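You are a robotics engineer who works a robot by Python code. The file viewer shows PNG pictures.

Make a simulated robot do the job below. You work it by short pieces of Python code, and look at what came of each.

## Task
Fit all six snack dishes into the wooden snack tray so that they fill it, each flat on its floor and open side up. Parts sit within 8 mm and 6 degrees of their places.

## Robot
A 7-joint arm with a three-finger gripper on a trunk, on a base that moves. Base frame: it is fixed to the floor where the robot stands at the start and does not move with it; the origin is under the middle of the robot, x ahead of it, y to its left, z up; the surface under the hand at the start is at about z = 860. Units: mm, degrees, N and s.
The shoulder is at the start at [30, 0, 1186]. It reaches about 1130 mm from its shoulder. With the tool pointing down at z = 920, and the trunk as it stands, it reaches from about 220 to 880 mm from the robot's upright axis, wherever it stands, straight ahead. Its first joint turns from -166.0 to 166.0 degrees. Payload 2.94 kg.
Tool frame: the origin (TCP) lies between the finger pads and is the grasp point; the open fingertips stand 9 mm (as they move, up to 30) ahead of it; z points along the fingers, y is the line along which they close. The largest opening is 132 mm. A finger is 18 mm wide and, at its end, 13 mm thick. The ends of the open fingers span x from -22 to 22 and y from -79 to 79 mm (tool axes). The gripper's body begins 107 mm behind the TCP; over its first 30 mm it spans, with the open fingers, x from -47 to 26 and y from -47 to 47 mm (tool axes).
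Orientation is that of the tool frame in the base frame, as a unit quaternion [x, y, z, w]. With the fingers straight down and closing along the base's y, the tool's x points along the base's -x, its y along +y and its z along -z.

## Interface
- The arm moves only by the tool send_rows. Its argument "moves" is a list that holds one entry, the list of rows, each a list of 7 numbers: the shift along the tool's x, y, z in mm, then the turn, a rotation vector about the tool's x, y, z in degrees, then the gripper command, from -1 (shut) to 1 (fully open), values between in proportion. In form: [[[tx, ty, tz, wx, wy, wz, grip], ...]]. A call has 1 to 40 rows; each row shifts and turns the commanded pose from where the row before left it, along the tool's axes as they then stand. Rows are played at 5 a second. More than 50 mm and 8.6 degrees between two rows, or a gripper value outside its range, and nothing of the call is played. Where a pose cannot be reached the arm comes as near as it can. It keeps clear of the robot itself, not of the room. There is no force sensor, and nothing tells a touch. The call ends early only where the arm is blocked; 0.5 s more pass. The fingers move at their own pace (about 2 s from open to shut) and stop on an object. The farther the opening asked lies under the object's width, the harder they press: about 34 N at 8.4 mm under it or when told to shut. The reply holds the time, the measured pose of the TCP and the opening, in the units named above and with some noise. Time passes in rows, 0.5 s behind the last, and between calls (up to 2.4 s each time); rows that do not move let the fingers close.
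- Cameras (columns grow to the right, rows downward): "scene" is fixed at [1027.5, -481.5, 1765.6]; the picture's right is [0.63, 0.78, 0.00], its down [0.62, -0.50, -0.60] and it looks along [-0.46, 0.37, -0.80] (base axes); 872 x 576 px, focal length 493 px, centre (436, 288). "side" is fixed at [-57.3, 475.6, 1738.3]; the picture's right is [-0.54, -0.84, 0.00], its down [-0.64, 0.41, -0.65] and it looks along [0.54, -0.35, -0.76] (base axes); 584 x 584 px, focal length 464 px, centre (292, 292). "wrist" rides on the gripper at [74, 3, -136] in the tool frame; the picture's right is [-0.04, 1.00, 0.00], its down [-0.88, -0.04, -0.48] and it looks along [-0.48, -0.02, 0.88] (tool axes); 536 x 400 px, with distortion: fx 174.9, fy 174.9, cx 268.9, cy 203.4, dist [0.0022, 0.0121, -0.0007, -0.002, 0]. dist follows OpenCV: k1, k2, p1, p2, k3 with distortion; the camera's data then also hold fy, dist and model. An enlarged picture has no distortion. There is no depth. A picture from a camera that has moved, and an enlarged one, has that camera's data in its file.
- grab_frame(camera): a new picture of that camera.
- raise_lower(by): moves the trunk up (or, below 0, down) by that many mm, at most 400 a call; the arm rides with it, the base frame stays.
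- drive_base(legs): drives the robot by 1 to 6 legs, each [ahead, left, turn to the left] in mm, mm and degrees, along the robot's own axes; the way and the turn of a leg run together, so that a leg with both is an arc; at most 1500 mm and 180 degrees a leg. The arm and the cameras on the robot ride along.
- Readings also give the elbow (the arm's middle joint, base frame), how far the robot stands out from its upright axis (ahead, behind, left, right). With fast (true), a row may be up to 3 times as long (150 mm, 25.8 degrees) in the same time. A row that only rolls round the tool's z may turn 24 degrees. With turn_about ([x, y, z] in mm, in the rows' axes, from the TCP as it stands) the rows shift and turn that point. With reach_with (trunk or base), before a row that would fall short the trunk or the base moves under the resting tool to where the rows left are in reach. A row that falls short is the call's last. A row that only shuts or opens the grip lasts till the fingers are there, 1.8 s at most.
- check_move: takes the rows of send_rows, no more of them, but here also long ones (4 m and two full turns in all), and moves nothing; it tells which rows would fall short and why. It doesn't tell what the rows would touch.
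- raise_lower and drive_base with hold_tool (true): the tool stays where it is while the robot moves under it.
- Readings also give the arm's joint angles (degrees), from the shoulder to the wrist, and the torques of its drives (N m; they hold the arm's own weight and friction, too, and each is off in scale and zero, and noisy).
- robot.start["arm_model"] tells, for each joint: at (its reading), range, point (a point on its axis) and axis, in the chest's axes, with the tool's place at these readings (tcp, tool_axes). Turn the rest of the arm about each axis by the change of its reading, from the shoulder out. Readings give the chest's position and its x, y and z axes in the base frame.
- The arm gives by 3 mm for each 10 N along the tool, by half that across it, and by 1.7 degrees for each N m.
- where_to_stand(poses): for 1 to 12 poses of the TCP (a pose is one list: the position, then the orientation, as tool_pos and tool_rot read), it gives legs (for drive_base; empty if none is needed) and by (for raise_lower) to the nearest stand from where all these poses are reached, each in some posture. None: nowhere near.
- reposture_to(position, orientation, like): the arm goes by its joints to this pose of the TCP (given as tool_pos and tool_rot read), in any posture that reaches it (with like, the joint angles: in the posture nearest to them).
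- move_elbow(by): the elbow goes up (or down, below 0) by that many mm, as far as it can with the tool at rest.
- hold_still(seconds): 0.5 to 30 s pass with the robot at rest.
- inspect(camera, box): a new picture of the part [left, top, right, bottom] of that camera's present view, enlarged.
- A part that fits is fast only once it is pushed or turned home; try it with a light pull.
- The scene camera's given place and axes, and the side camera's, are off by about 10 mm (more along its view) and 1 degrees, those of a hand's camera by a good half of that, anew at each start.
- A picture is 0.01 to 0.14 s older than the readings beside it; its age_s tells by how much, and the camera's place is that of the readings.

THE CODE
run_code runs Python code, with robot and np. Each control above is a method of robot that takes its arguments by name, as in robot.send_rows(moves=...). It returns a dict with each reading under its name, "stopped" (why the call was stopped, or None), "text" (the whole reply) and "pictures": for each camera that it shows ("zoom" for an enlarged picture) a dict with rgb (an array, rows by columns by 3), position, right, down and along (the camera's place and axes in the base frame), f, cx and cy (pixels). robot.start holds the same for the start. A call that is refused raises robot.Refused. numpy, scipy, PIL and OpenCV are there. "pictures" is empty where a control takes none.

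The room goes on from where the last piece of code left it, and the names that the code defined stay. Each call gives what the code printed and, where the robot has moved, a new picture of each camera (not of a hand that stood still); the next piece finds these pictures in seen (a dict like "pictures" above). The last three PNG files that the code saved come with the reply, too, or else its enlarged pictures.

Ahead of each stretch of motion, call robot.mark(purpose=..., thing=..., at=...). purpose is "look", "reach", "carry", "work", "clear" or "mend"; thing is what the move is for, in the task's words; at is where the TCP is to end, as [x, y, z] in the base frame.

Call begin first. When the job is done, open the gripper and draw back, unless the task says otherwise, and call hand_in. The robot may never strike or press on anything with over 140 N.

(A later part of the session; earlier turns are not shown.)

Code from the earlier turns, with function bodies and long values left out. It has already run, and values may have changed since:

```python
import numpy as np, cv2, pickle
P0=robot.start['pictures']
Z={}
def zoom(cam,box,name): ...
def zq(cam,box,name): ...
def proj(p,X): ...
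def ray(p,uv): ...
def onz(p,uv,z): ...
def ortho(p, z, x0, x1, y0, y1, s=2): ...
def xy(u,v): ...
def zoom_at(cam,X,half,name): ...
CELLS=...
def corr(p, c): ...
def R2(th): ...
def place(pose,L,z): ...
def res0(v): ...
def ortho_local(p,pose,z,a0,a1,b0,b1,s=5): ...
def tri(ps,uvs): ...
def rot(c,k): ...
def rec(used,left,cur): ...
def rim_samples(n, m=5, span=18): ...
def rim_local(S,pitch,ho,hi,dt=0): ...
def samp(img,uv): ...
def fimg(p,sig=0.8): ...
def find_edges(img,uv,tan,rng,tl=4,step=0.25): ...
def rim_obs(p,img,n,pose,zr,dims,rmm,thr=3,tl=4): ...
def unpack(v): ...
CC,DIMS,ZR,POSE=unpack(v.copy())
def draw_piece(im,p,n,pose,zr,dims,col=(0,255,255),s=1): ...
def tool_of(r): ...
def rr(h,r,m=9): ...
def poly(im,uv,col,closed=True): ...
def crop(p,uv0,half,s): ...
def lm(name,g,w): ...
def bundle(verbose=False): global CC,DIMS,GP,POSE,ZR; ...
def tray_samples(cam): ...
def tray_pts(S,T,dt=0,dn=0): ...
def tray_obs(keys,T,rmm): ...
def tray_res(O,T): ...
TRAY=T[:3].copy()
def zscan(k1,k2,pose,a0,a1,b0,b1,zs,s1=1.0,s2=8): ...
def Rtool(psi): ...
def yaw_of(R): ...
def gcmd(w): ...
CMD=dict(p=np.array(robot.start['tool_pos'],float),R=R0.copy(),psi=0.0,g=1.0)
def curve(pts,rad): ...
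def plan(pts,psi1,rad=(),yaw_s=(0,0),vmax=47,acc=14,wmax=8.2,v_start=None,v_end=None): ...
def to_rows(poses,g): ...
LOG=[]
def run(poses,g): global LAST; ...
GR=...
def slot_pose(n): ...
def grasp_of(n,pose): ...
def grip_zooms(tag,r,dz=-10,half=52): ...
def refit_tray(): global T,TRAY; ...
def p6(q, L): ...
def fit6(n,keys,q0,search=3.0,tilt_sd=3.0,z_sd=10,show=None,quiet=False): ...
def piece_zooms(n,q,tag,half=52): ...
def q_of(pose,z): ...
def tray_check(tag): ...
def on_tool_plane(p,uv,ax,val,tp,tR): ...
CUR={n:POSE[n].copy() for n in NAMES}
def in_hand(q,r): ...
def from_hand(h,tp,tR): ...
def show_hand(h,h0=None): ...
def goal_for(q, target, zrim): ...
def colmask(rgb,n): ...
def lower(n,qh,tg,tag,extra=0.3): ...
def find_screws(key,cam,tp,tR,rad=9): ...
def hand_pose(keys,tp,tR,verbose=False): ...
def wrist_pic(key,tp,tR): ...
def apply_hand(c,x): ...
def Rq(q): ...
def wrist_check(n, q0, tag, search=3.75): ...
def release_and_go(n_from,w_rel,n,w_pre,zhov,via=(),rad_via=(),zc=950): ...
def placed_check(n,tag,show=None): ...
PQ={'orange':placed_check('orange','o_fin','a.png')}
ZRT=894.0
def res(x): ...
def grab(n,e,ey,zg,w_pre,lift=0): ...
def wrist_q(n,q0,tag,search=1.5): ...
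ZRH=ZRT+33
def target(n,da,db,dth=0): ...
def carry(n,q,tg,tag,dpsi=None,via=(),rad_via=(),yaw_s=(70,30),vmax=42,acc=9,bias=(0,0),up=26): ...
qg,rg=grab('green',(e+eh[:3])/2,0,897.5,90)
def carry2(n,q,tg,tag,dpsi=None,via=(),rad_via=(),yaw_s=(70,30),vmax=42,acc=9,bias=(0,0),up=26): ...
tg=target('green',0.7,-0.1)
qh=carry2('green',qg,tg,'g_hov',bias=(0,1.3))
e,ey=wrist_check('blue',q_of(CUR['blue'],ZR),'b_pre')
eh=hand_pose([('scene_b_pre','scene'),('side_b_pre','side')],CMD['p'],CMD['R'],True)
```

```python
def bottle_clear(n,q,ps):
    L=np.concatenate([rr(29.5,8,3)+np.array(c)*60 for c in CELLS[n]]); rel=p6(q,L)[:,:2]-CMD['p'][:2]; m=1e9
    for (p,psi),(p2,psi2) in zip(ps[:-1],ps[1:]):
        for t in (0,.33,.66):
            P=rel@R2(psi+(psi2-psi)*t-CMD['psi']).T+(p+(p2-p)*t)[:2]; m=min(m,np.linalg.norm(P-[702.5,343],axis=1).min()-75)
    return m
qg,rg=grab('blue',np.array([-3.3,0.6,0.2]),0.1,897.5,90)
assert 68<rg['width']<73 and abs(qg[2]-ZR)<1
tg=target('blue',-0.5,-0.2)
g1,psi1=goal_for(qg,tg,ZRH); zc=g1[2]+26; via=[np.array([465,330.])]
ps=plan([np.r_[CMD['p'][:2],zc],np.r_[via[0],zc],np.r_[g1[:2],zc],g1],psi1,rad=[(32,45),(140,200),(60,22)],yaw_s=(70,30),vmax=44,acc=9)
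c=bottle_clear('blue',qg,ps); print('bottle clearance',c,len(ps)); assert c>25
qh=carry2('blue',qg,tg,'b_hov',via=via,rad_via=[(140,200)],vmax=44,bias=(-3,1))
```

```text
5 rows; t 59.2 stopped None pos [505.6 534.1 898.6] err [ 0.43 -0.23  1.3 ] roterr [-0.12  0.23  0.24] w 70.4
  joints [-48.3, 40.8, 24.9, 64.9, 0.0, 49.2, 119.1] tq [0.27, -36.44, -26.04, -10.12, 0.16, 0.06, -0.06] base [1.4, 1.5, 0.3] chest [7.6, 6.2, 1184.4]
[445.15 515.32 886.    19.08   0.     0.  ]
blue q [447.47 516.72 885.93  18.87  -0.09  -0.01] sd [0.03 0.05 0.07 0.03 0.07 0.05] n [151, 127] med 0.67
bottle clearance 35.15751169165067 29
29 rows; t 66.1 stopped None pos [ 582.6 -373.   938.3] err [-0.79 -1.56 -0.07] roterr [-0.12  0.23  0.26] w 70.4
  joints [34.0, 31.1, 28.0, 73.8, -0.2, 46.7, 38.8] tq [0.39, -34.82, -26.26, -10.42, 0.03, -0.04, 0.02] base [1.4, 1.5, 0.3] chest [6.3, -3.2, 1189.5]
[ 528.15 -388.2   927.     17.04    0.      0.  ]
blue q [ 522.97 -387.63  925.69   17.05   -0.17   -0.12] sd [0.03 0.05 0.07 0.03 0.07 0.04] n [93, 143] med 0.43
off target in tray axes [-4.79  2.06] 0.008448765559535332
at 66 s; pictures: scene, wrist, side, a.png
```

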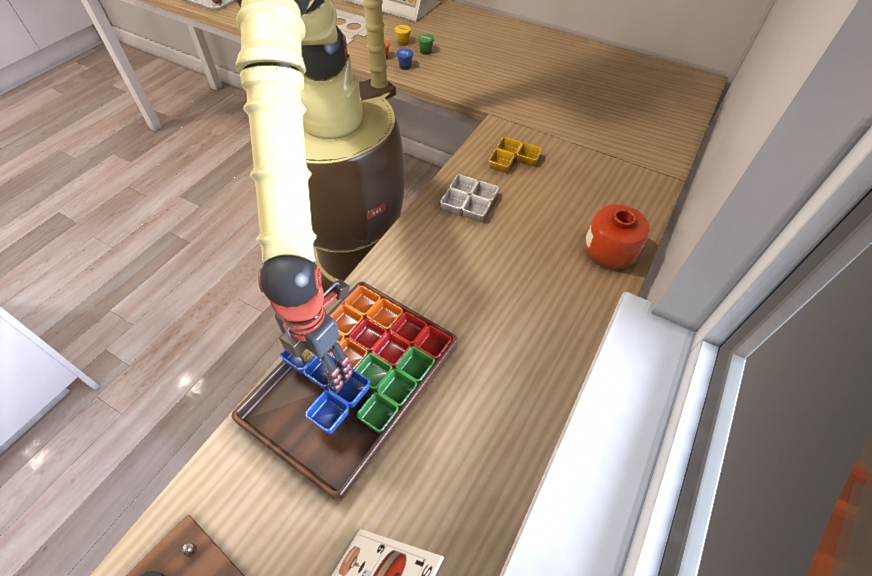

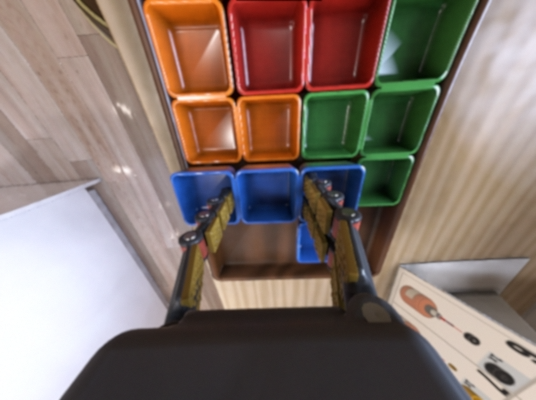

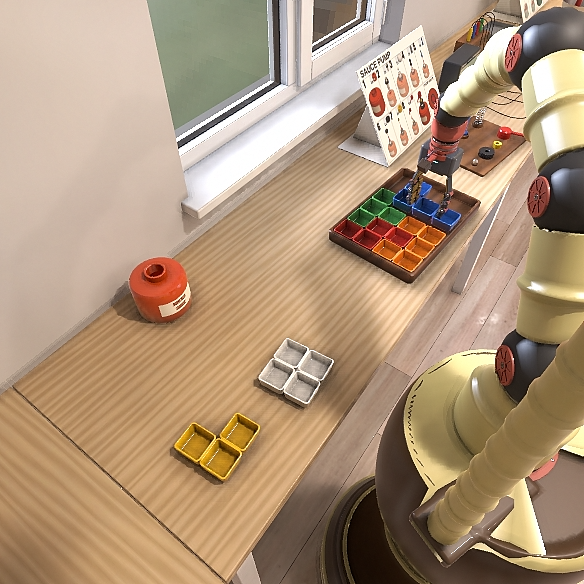

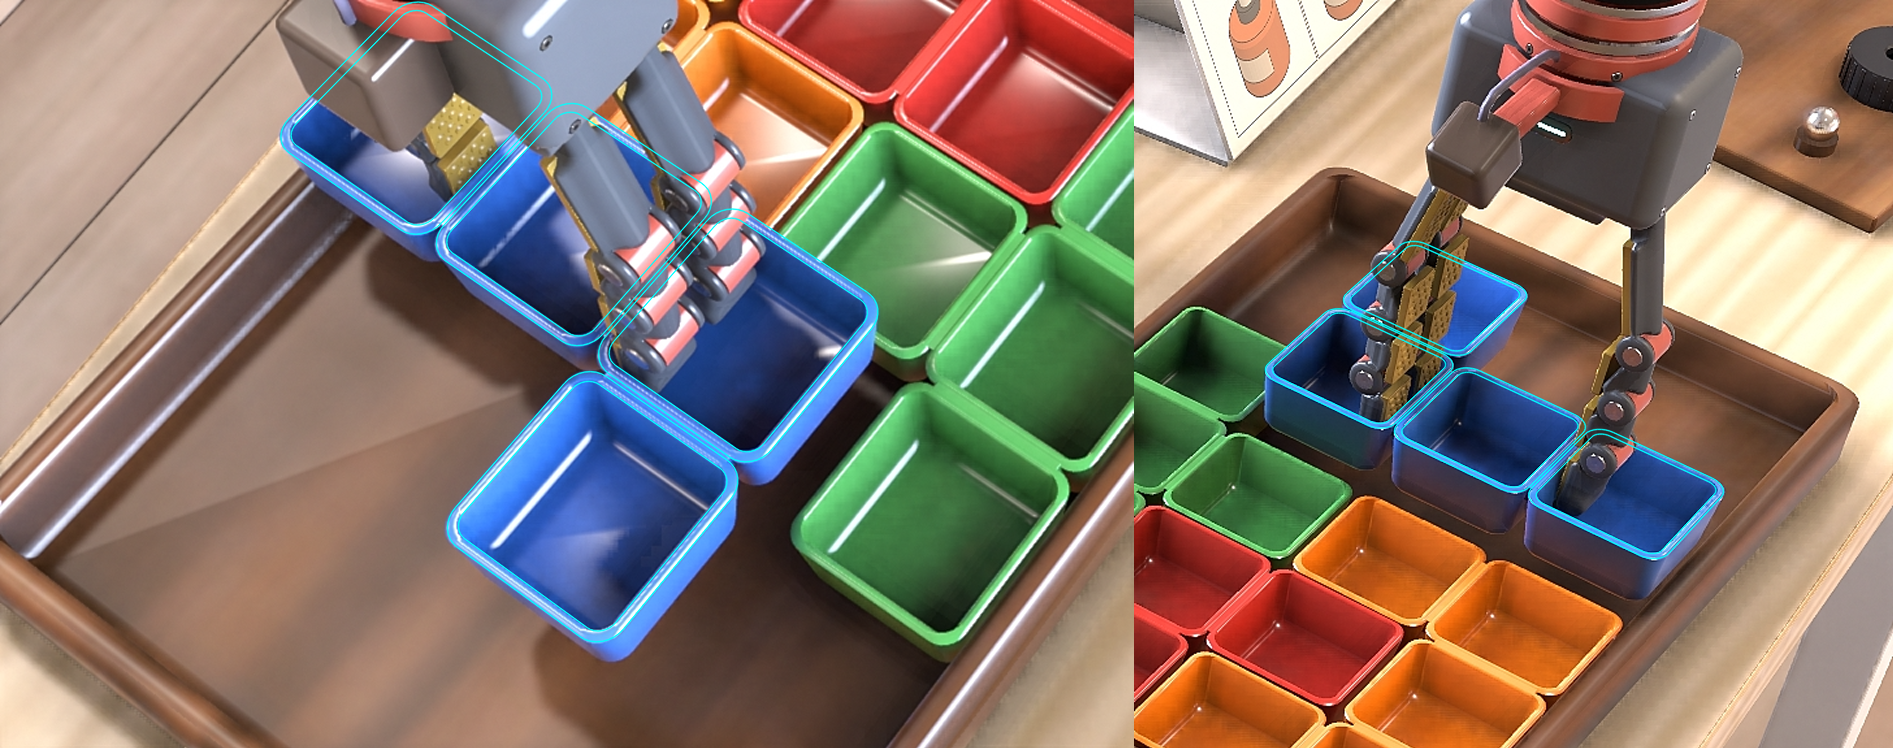

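```python
qh2=fit6('blue',piece_zooms('blue',qh,'b_hov2',56),qh,search=3,show='a.png'); print(qh2-qh)
eh=hand_pose([('scene_b_hov2','scene'),('side_b_hov2','side')],CMD['p'],CMD['R'],True)
c=LOG[-2][0]; hand_pose([('scene_blue_gr','scene'),('side_blue_gr','side')],c['p'],c['R'],True)
print(Z['scene_b_hov2']['age_s'],Z['scene_b_hov']['age_s'])
```

```text
blue q [ 523.   -387.65  925.7    17.05   -0.19   -0.12] sd [0.04 0.05 0.07 0.03 0.07 0.05] n [84, 144] med 0.46
[ 0.03 -0.01  0.01 -0.   -0.02 -0.01]
7 screws; hand-cmd [-2.23 -0.38 -0.2  -0.07  0.04  0.03] rms 0.17 ['+_+_0', '+_-_0', '+_-_1', '-_+_0', '-_+_1', '-_-_0', '-_-_1']
4 screws; hand-cmd [ 0.23  0.45  1.12 -0.06  0.02  0.01] rms 0.22 ['-_+_0', '-_+_1', '-_-_0', '-_-_1']
0.092 0.092
at 66 s; pictures: a.png
```

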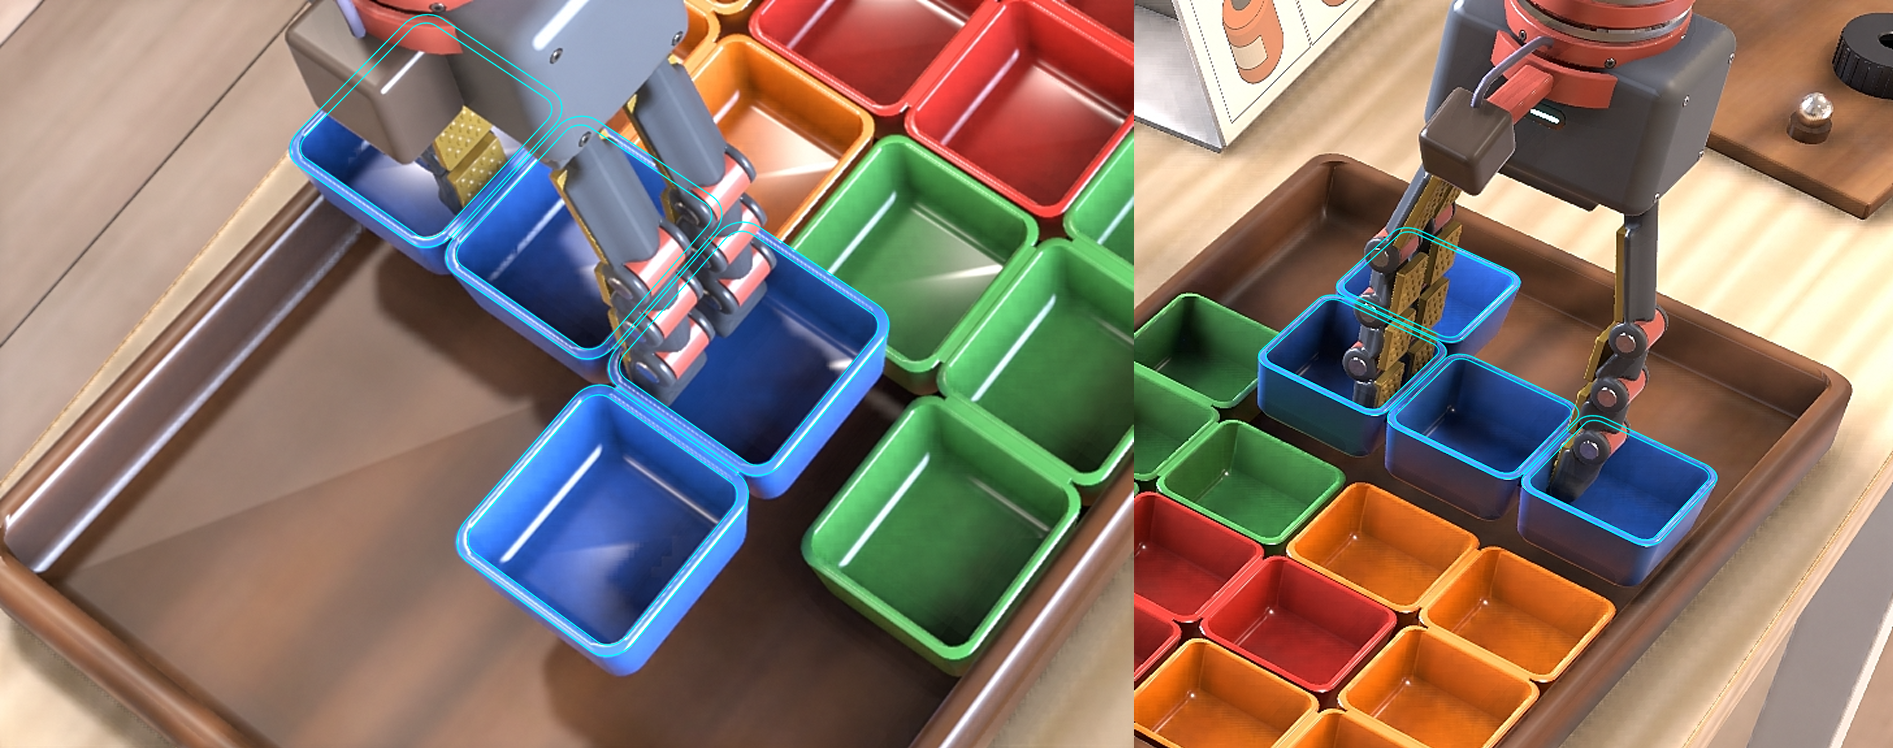

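```python
def lower(n,qh,tg,tag,extra=0.3,drift=(0,0),zrim=None):
    g,psi=goal_for(qh,tg,(ZRT-extra) if zrim is None else zrim); g[:2]-=drift
    robot.mark(purpose='carry',thing=n+' snack dish',at=[float(x) for x in g])
    h=CMD['p'][2]-g[2]
    ps=plan([g+[0,0,h-5.5],g],psi,rad=[(4,4)],yaw_s=(0,h-6),vmax=8,acc=6,v_end=(8,4))
    r=run(ps,-1)
    q0=q_of(tg,ZRT if zrim is None else zrim)
    q=fit6(n,piece_zooms(n,q0,tag,56),q0,search=2.25,show='a.png')
    s=slot_pose(n)
    print('off in tray axes',R2(-TRAY[2])@(q[:2]-s[:2]),(q[3]-s[2]+180)%360-180,'z',q[2]-ZRT)
    return q
qp=lower('blue',qh2,target('blue',-0.2,-0.25),'b_pl',extra=0.3,drift=(1.3,0))
```

```text
7 rows; t 68.0 stopped None pos [ 585.8 -373.5  906.5] err [-1.75 -1.54  0.13] roterr [-0.12  0.23  0.26] w 70.4
  joints [33.9, 34.0, 28.7, 72.4, -0.2, 44.6, 39.0] tq [0.38, -35.52, -24.9, -8.7, -0.13, 0.17, -0.02] base [1.4, 1.5, 0.3] chest [6.6, -3.3, 1189.5]
blue q [ 527.6  -388.34  894.16   17.1    -0.05   -0.05] sd [0.03 0.06 0.07 0.03 0.07 0.05] n [88, 145] med 0.31
off in tray axes [-1.07 -0.17] 0.06158455106125871 z 0.1561096589103954
at 68 s; pictures: scene, wrist, side, a.png
```

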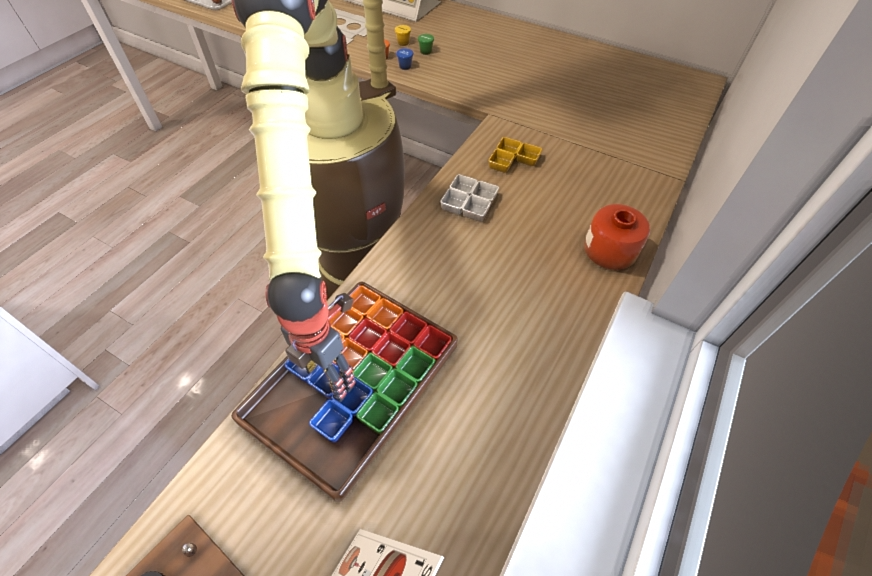

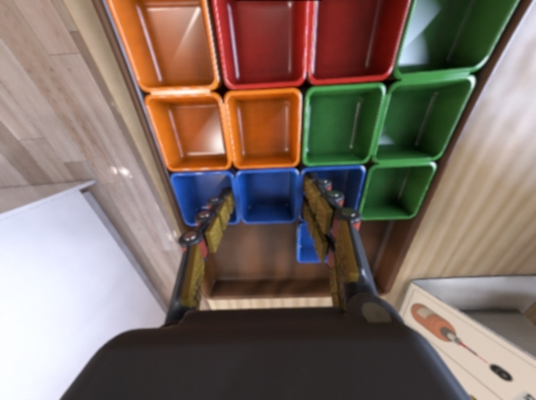

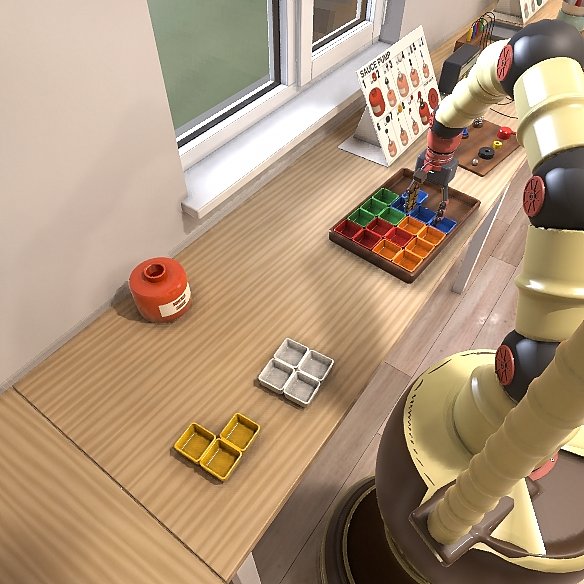

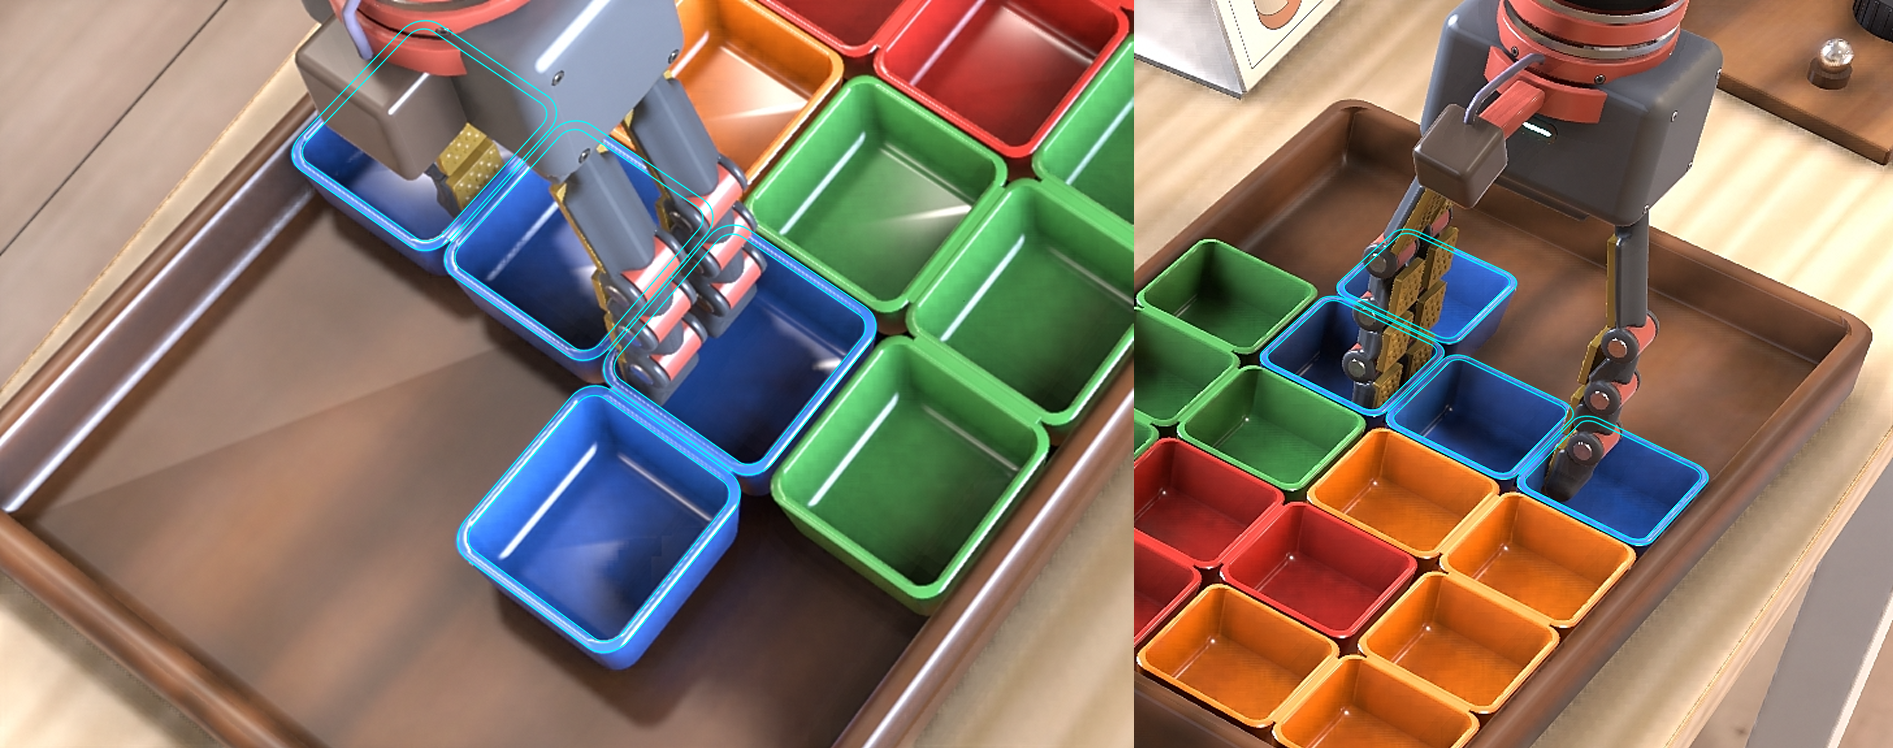

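```python
for a,b in (((387,167),(361,530)),((358,69),(444,556))):
    print('card',tri([corr(P0['side'],CC['side']),corr(P0['scene'],CC['scene'])],[a,b]))
GR['white']=((0.5,0),-90)
r=release_and_go('blue',88,'white',30,926)
e,ey=wrist_check('white',q_of(CUR['white'],ZR),'w_pre')
for cam in ('scene','side'): zoom_at(cam,CMD['p']+[0,0,70],60,cam+'_w_pre')
eh=hand_pose([('scene_w_pre','scene'),('side_w_pre','side')],CMD['p'],CMD['R'],True)
PQ['blue']=placed_check('blue','b_fin','a.png')
for n in ('green','red','orange'): PQ[n]=placed_check(n,n+'_fin')
```

```text
card (array([ 842.44, -468.82,  861.23]), [array([ 0.6, -0. ]), array([1.2, 0.1])])
card (array([ 979.69, -417.25, 1130.33]), [array([-0.8, -0.1]), array([-2.1, -0.1])])
1 rows; t 68.9 stopped None pos [ 585.3 -373.5  906.1] err [-2.25 -1.54 -0.27] roterr [-0.21  0.3   0.26] w 87.8
  joints [33.9, 34.1, 28.6, 72.4, -0.2, 44.7, 39.0] tq [-0.27, -34.59, -25.53, -9.6, -0.07, -0.05, 0.03] base [1.4, 1.5, 0.3] chest [6.3, -3.3, 1189.5]
19 rows; t 73.7 stopped None pos [381.3 161.  925.2] err [ 1.96  0.78 -0.8 ] roterr [-0.04  0.16 -0.08] w 30.3
  joints [-24.5, -1.5, 42.8, 114.3, 0.0, 24.3, 87.6] tq [-0.06, -17.95, -18.93, -5.62, -0.06, -0.14, 0.03] base [1.4, 1.5, 0.3] chest [3.7, 2.9, 1190.1]
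white q [352.71 145.16 885.69  27.17   0.04  -0.03] sd [0.08 0.12 0.26 0.08 0.1  0.1 ] n [73] med 0.39
  hand-cmd by wrist [-0.06  1.36  0.28] yaw -0.18
5 screws; hand-cmd [ 1.26  0.74 -1.04 -0.04  0.05 -0.06] rms 0.35 ['+_+_0', '-_+_0', '-_+_1', '-_-_0', '-_-_1']
blue q [ 527.45 -387.83  894.41   16.98    0.      0.06] sd [0.04 0.05 0.07 0.03 0.07 0.04] n [97, 171] med 0.38
   blue off in tray axes [-1.06  0.36] -0.07 z 0.41
green q [ 683.34 -277.79  894.11   17.      0.05   -0.05] sd [0.03 0.03 0.07 0.03 0.06 0.08] n [174, 95] med 0.35
   green off in tray axes [ 0.2  -0.13] -0.04 z 0.11
red q [ 609.09 -237.86  894.27  107.46   -0.26   -0.37] sd [0.04 0.05 0.07 0.04 0.06 0.07] n [109, 138] med 0.37
   red off in tray axes [ 0.92 -0.2 ] 0.42 z 0.27
orange q [ 492.38 -273.68  894.06   17.05   -0.13    0.03] sd [0.06 0.1  0.09 0.04 0.05 0.07] n [55, 196] med 0.64
   orange off in tray axes [-1.14 -0.24] 0.01 z 0.06
at 74 s; pictures: scene, wrist, side, w.png, a.png
```

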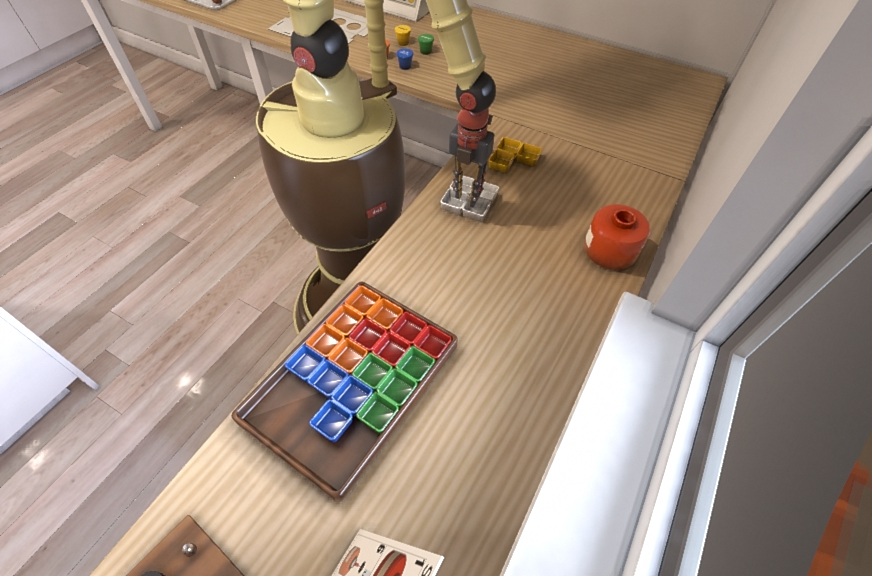

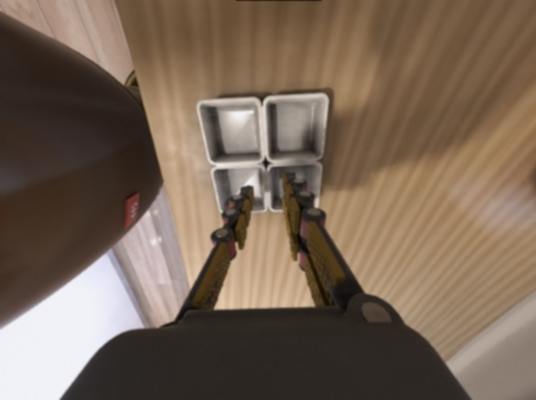

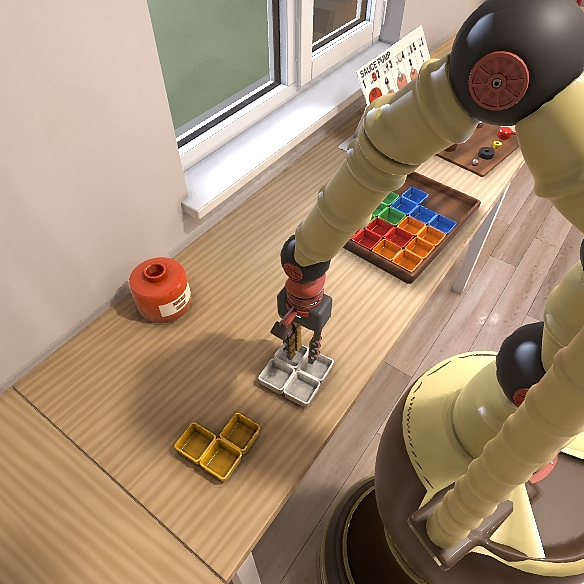

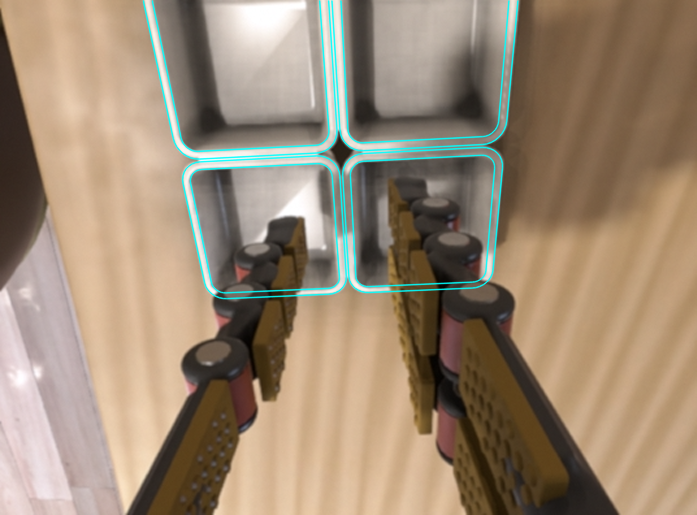

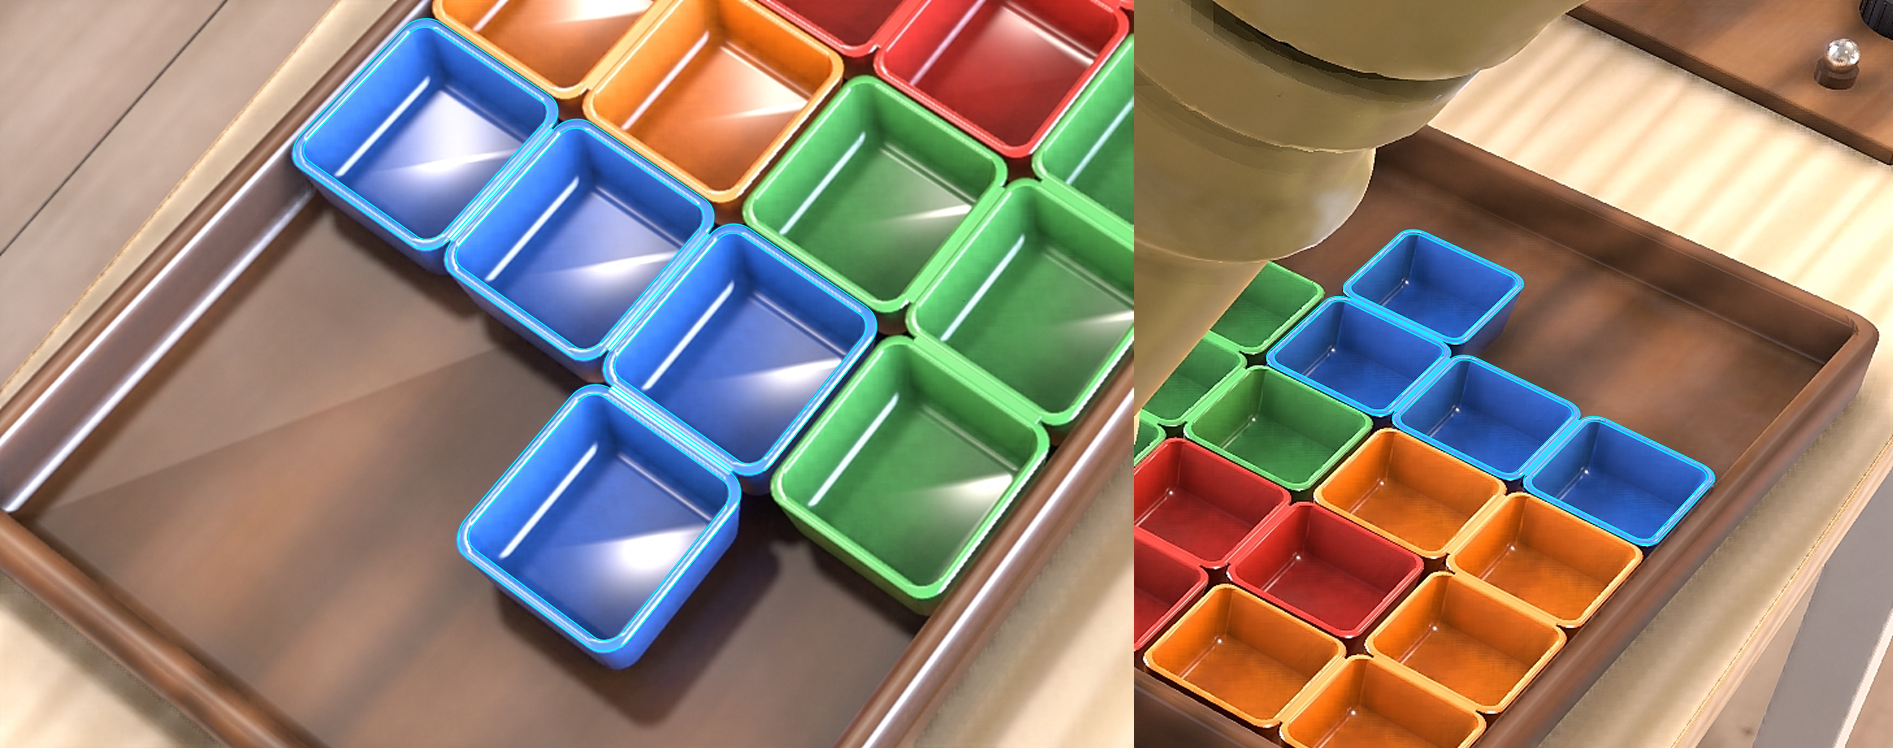

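```python
qg,rg=grab('white',np.array([0.5,0.9,-0.3]),-0.1,897.0,30)
assert 9<rg['width']<12.5
tg=target('white',-0.5,-0.3)
robot.mark(purpose='carry',thing='white snack dish',at=[*map(float,grasp_of('white',tg)[0]),905.])
r=run(plan([CMD['p']+[0,0,14]],CMD['psi'],vmax=8,acc=6),-1)
q0=qg+[0,0,14,0,0,0]
ql=fit6('white',piece_zooms('white',q0,'w_l1'),q0,search=3,show='b.png')
```

```text
6 rows; t 76.1 stopped None pos [378.8 157.6 898.1] err [-0.04 -1.72  0.8 ] roterr [-0.2   0.12 -0.18] w 10.9
  joints [-24.3, 1.2, 45.0, 113.1, -0.1, 20.7, 87.5] tq [-0.06, -19.4, -18.86, -5.02, -0.21, -0.08, 0.11] base [1.4, 1.5, 0.3] chest [3.8, 2.9, 1190.1]
[352.6  146.6  886.    26.99   0.     0.  ]
white q [351.23 146.16 885.99  26.79  -0.02   0.1 ] sd [0.05 0.03 0.06 0.04 0.05 0.07] n [95, 106] med 0.38
4 rows; t 77.2 stopped None pos [378.5 158.7 910.6] err [-0.34 -0.62 -0.7 ] roterr [-0.35  0.08 -0.18] w 10.9
  joints [-24.5, -0.2, 43.9, 113.7, -0.4, 22.5, 88.0] tq [-0.32, -18.86, -19.43, -6.17, -0.15, 0.04, 0.09] base [1.4, 1.5, 0.3] chest [3.7, 2.8, 1190.1]
white q [351.23 147.23 900.28  26.81  -0.03   0.04] sd [0.05 0.03 0.06 0.04 0.05 0.07] n [95, 108] med 0.35
at 77 s; pictures: scene, wrist, side, a.png, b.png
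```

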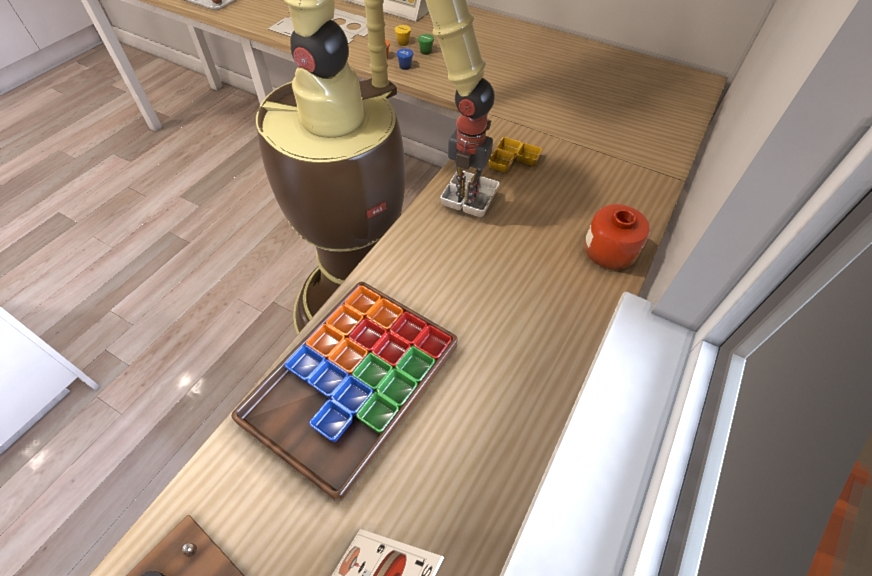

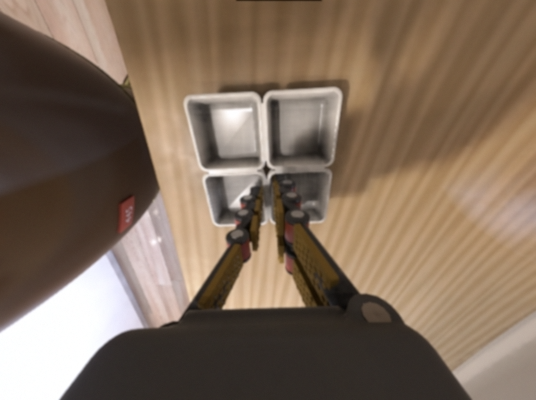

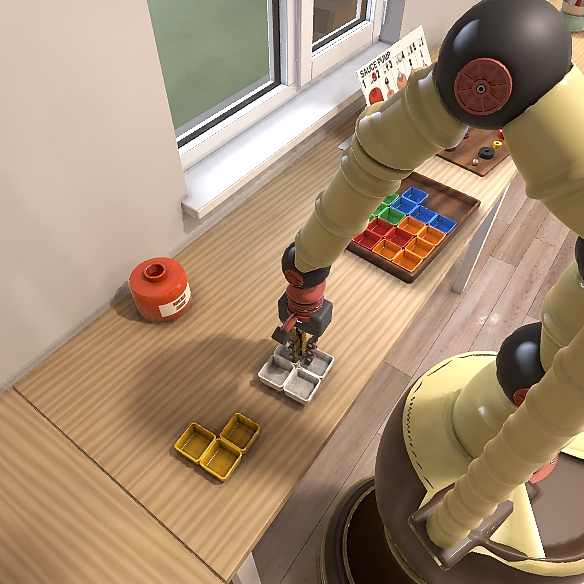

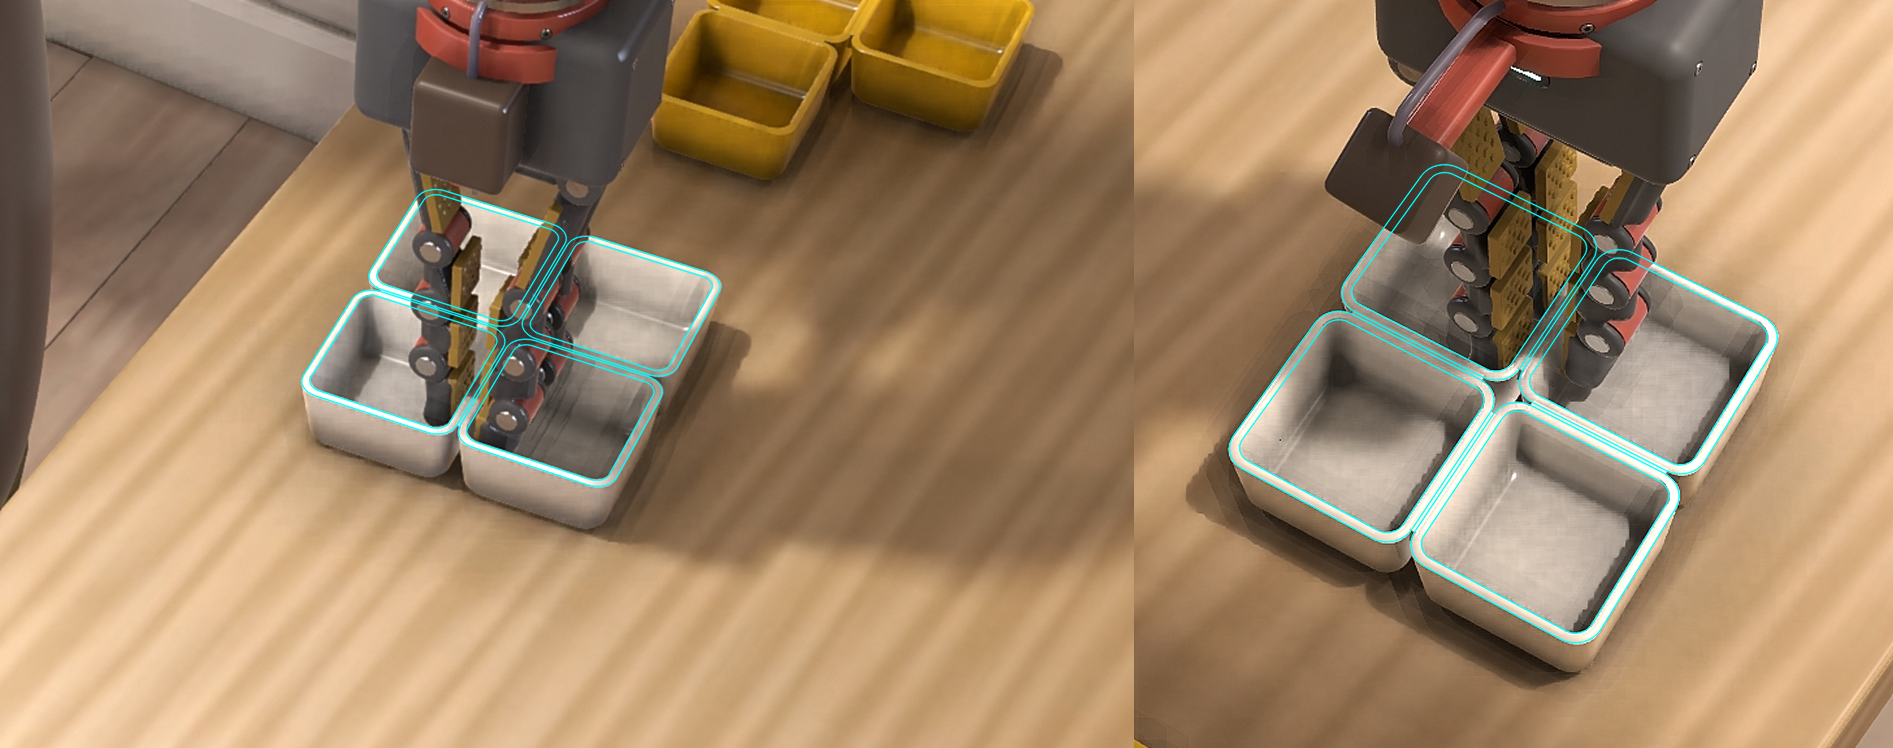

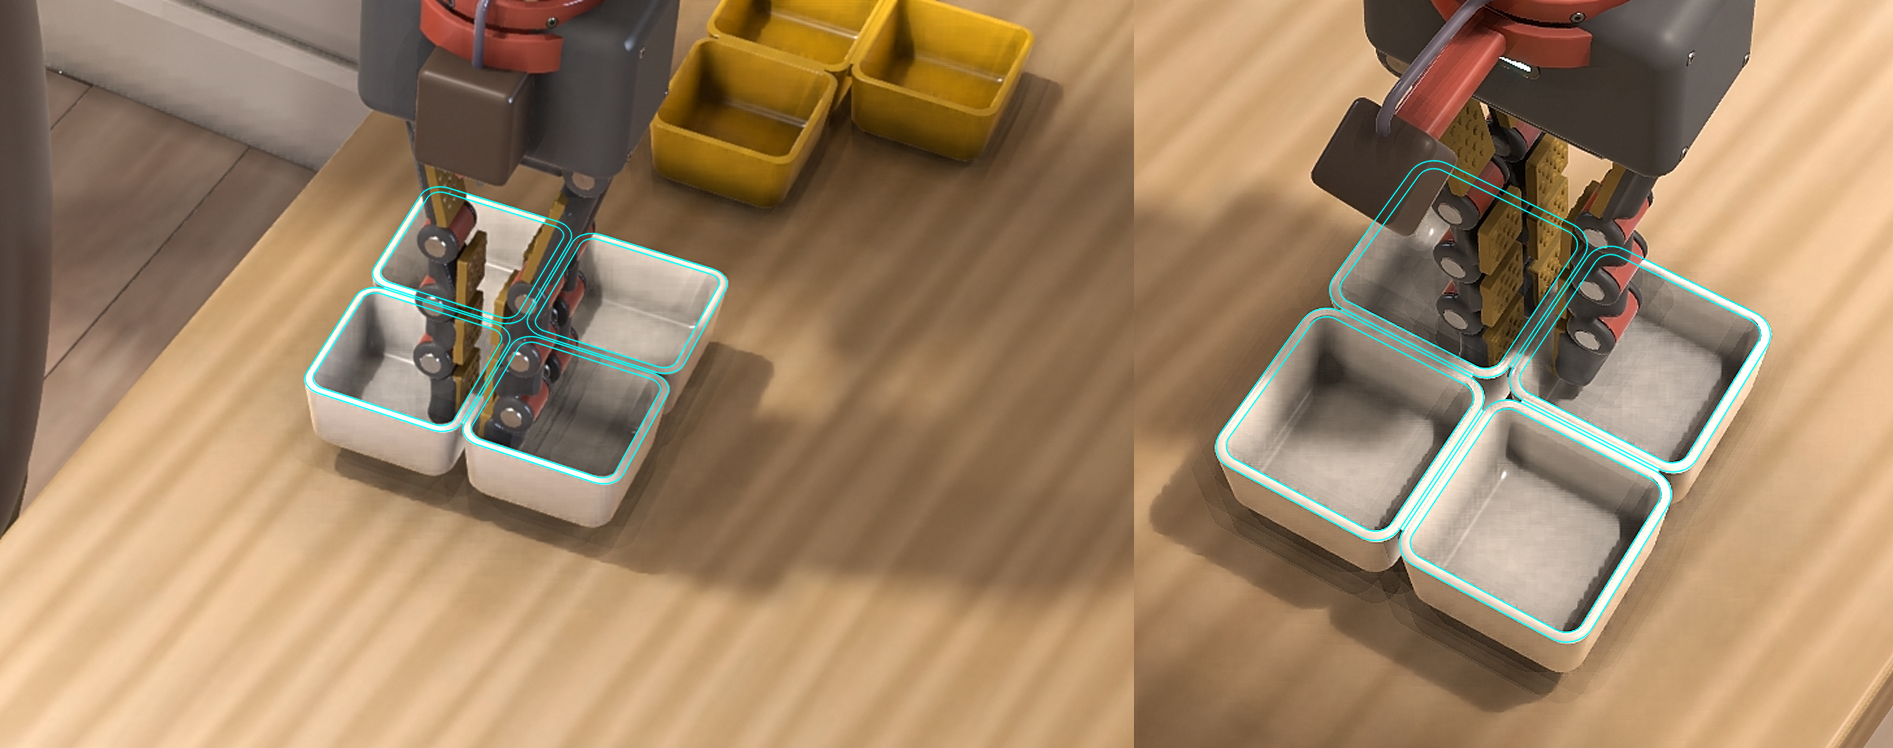

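```python
qh=carry('white',ql,tg,'w_hov',vmax=42,acc=8,bias=(0.5,0.5))
eh=hand_pose([('scene_w_hov','scene'),('side_w_hov','side')],CMD['p'],CMD['R'],True)
```

```text
25 rows; t 83.3 stopped None pos [ 593.1 -496.3  938.8] err [-0.02 -0.98  0.78] roterr [-0.14  0.39  0.09] w 10.9
  joints [41.4, 44.3, 20.9, 58.5, -0.2, 56.1, 31.3] tq [0.42, -40.72, -27.73, -11.01, -0.06, 0.04, 0.0] base [1.4, 1.5, 0.3] chest [5.5, -3.6, 1189.2]
[ 563.36 -503.05  927.     17.04    0.      0.  ]
white q [ 562.28 -503.63  928.11   17.37   -0.07   -0.22] sd [0.05 0.03 0.07 0.04 0.06 0.07] n [105, 113] med 0.47
off target in tray axes [-1.21 -0.24] 0.32492778771927533
7 screws; hand-cmd [-1.32  0.33  1.08  0.04  0.06 -0.04] rms 1.61 ['+_+_0', '+_+_1', '+_-_0', '+_-_1', '-_+_0', '-_+_1', '-_-_0']
at 83 s; pictures: scene, wrist, side, a.png
```

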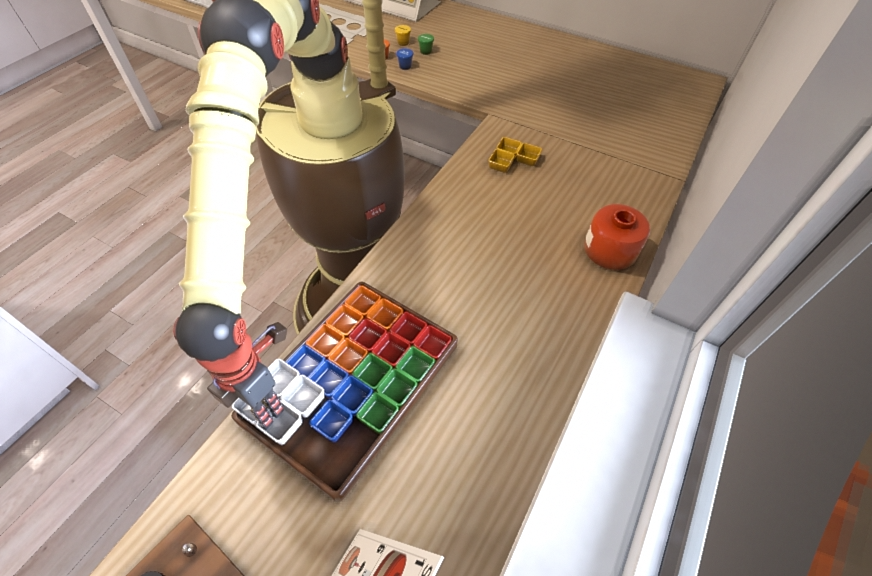

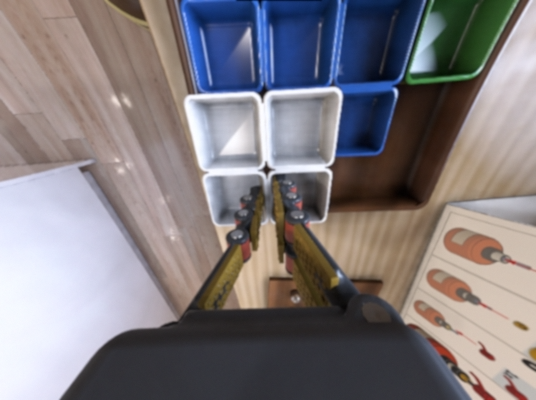

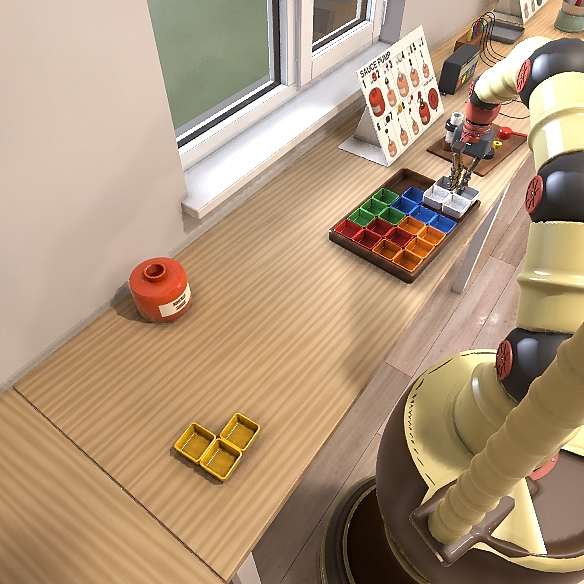

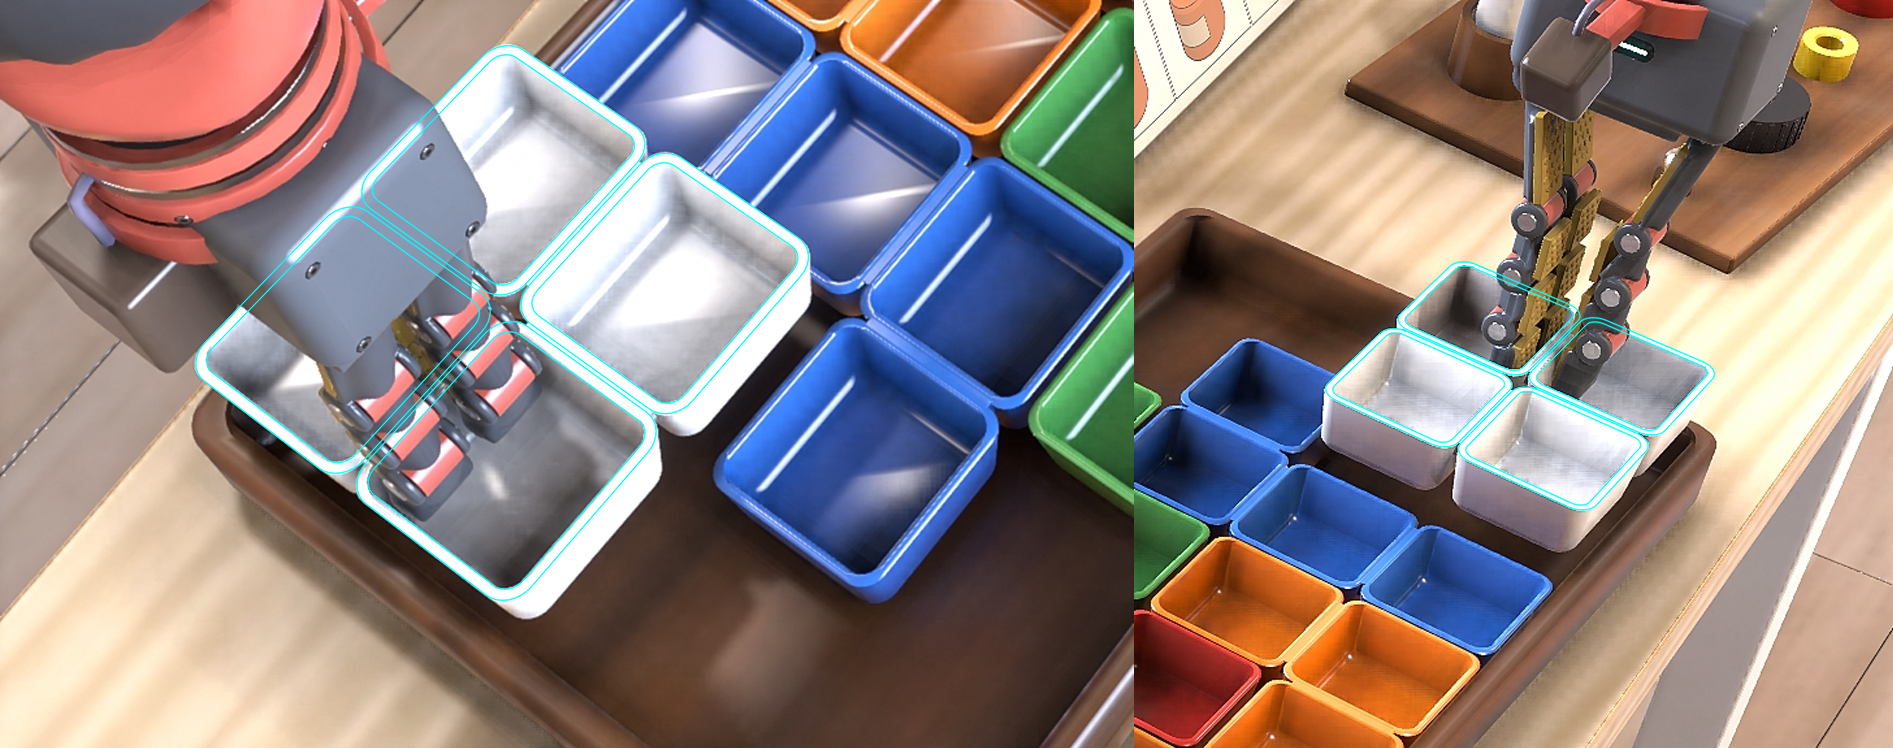

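```python
qp=lower('white',qh,target('white',-0.55,-0.1),'w_pl',extra=0.0,drift=(0.2,-0.2))
```

```text
7 rows; t 85.1 stopped None pos [ 593.9 -495.2  906. ] err [-0.05 -0.66  2.09] roterr [ 0.07  0.09 -0.  ] w 10.9
  joints [41.4, 46.6, 21.8, 57.8, 0.0, 53.6, 31.6] tq [-0.1, -38.36, -25.64, -9.52, -0.13, -0.09, 0.02] base [1.4, 1.5, 0.3] chest [5.4, -3.4, 1189.2]
white q [ 562.61 -502.85  894.26   16.88    0.09   -0.16] sd [0.05 0.03 0.08 0.04 0.06 0.07] n [105, 128] med 0.45
off in tray axes [-1.16  0.11] -0.1631029381393887 z 0.2642128860535422
at 85 s; pictures: scene, wrist, side, a.png
```

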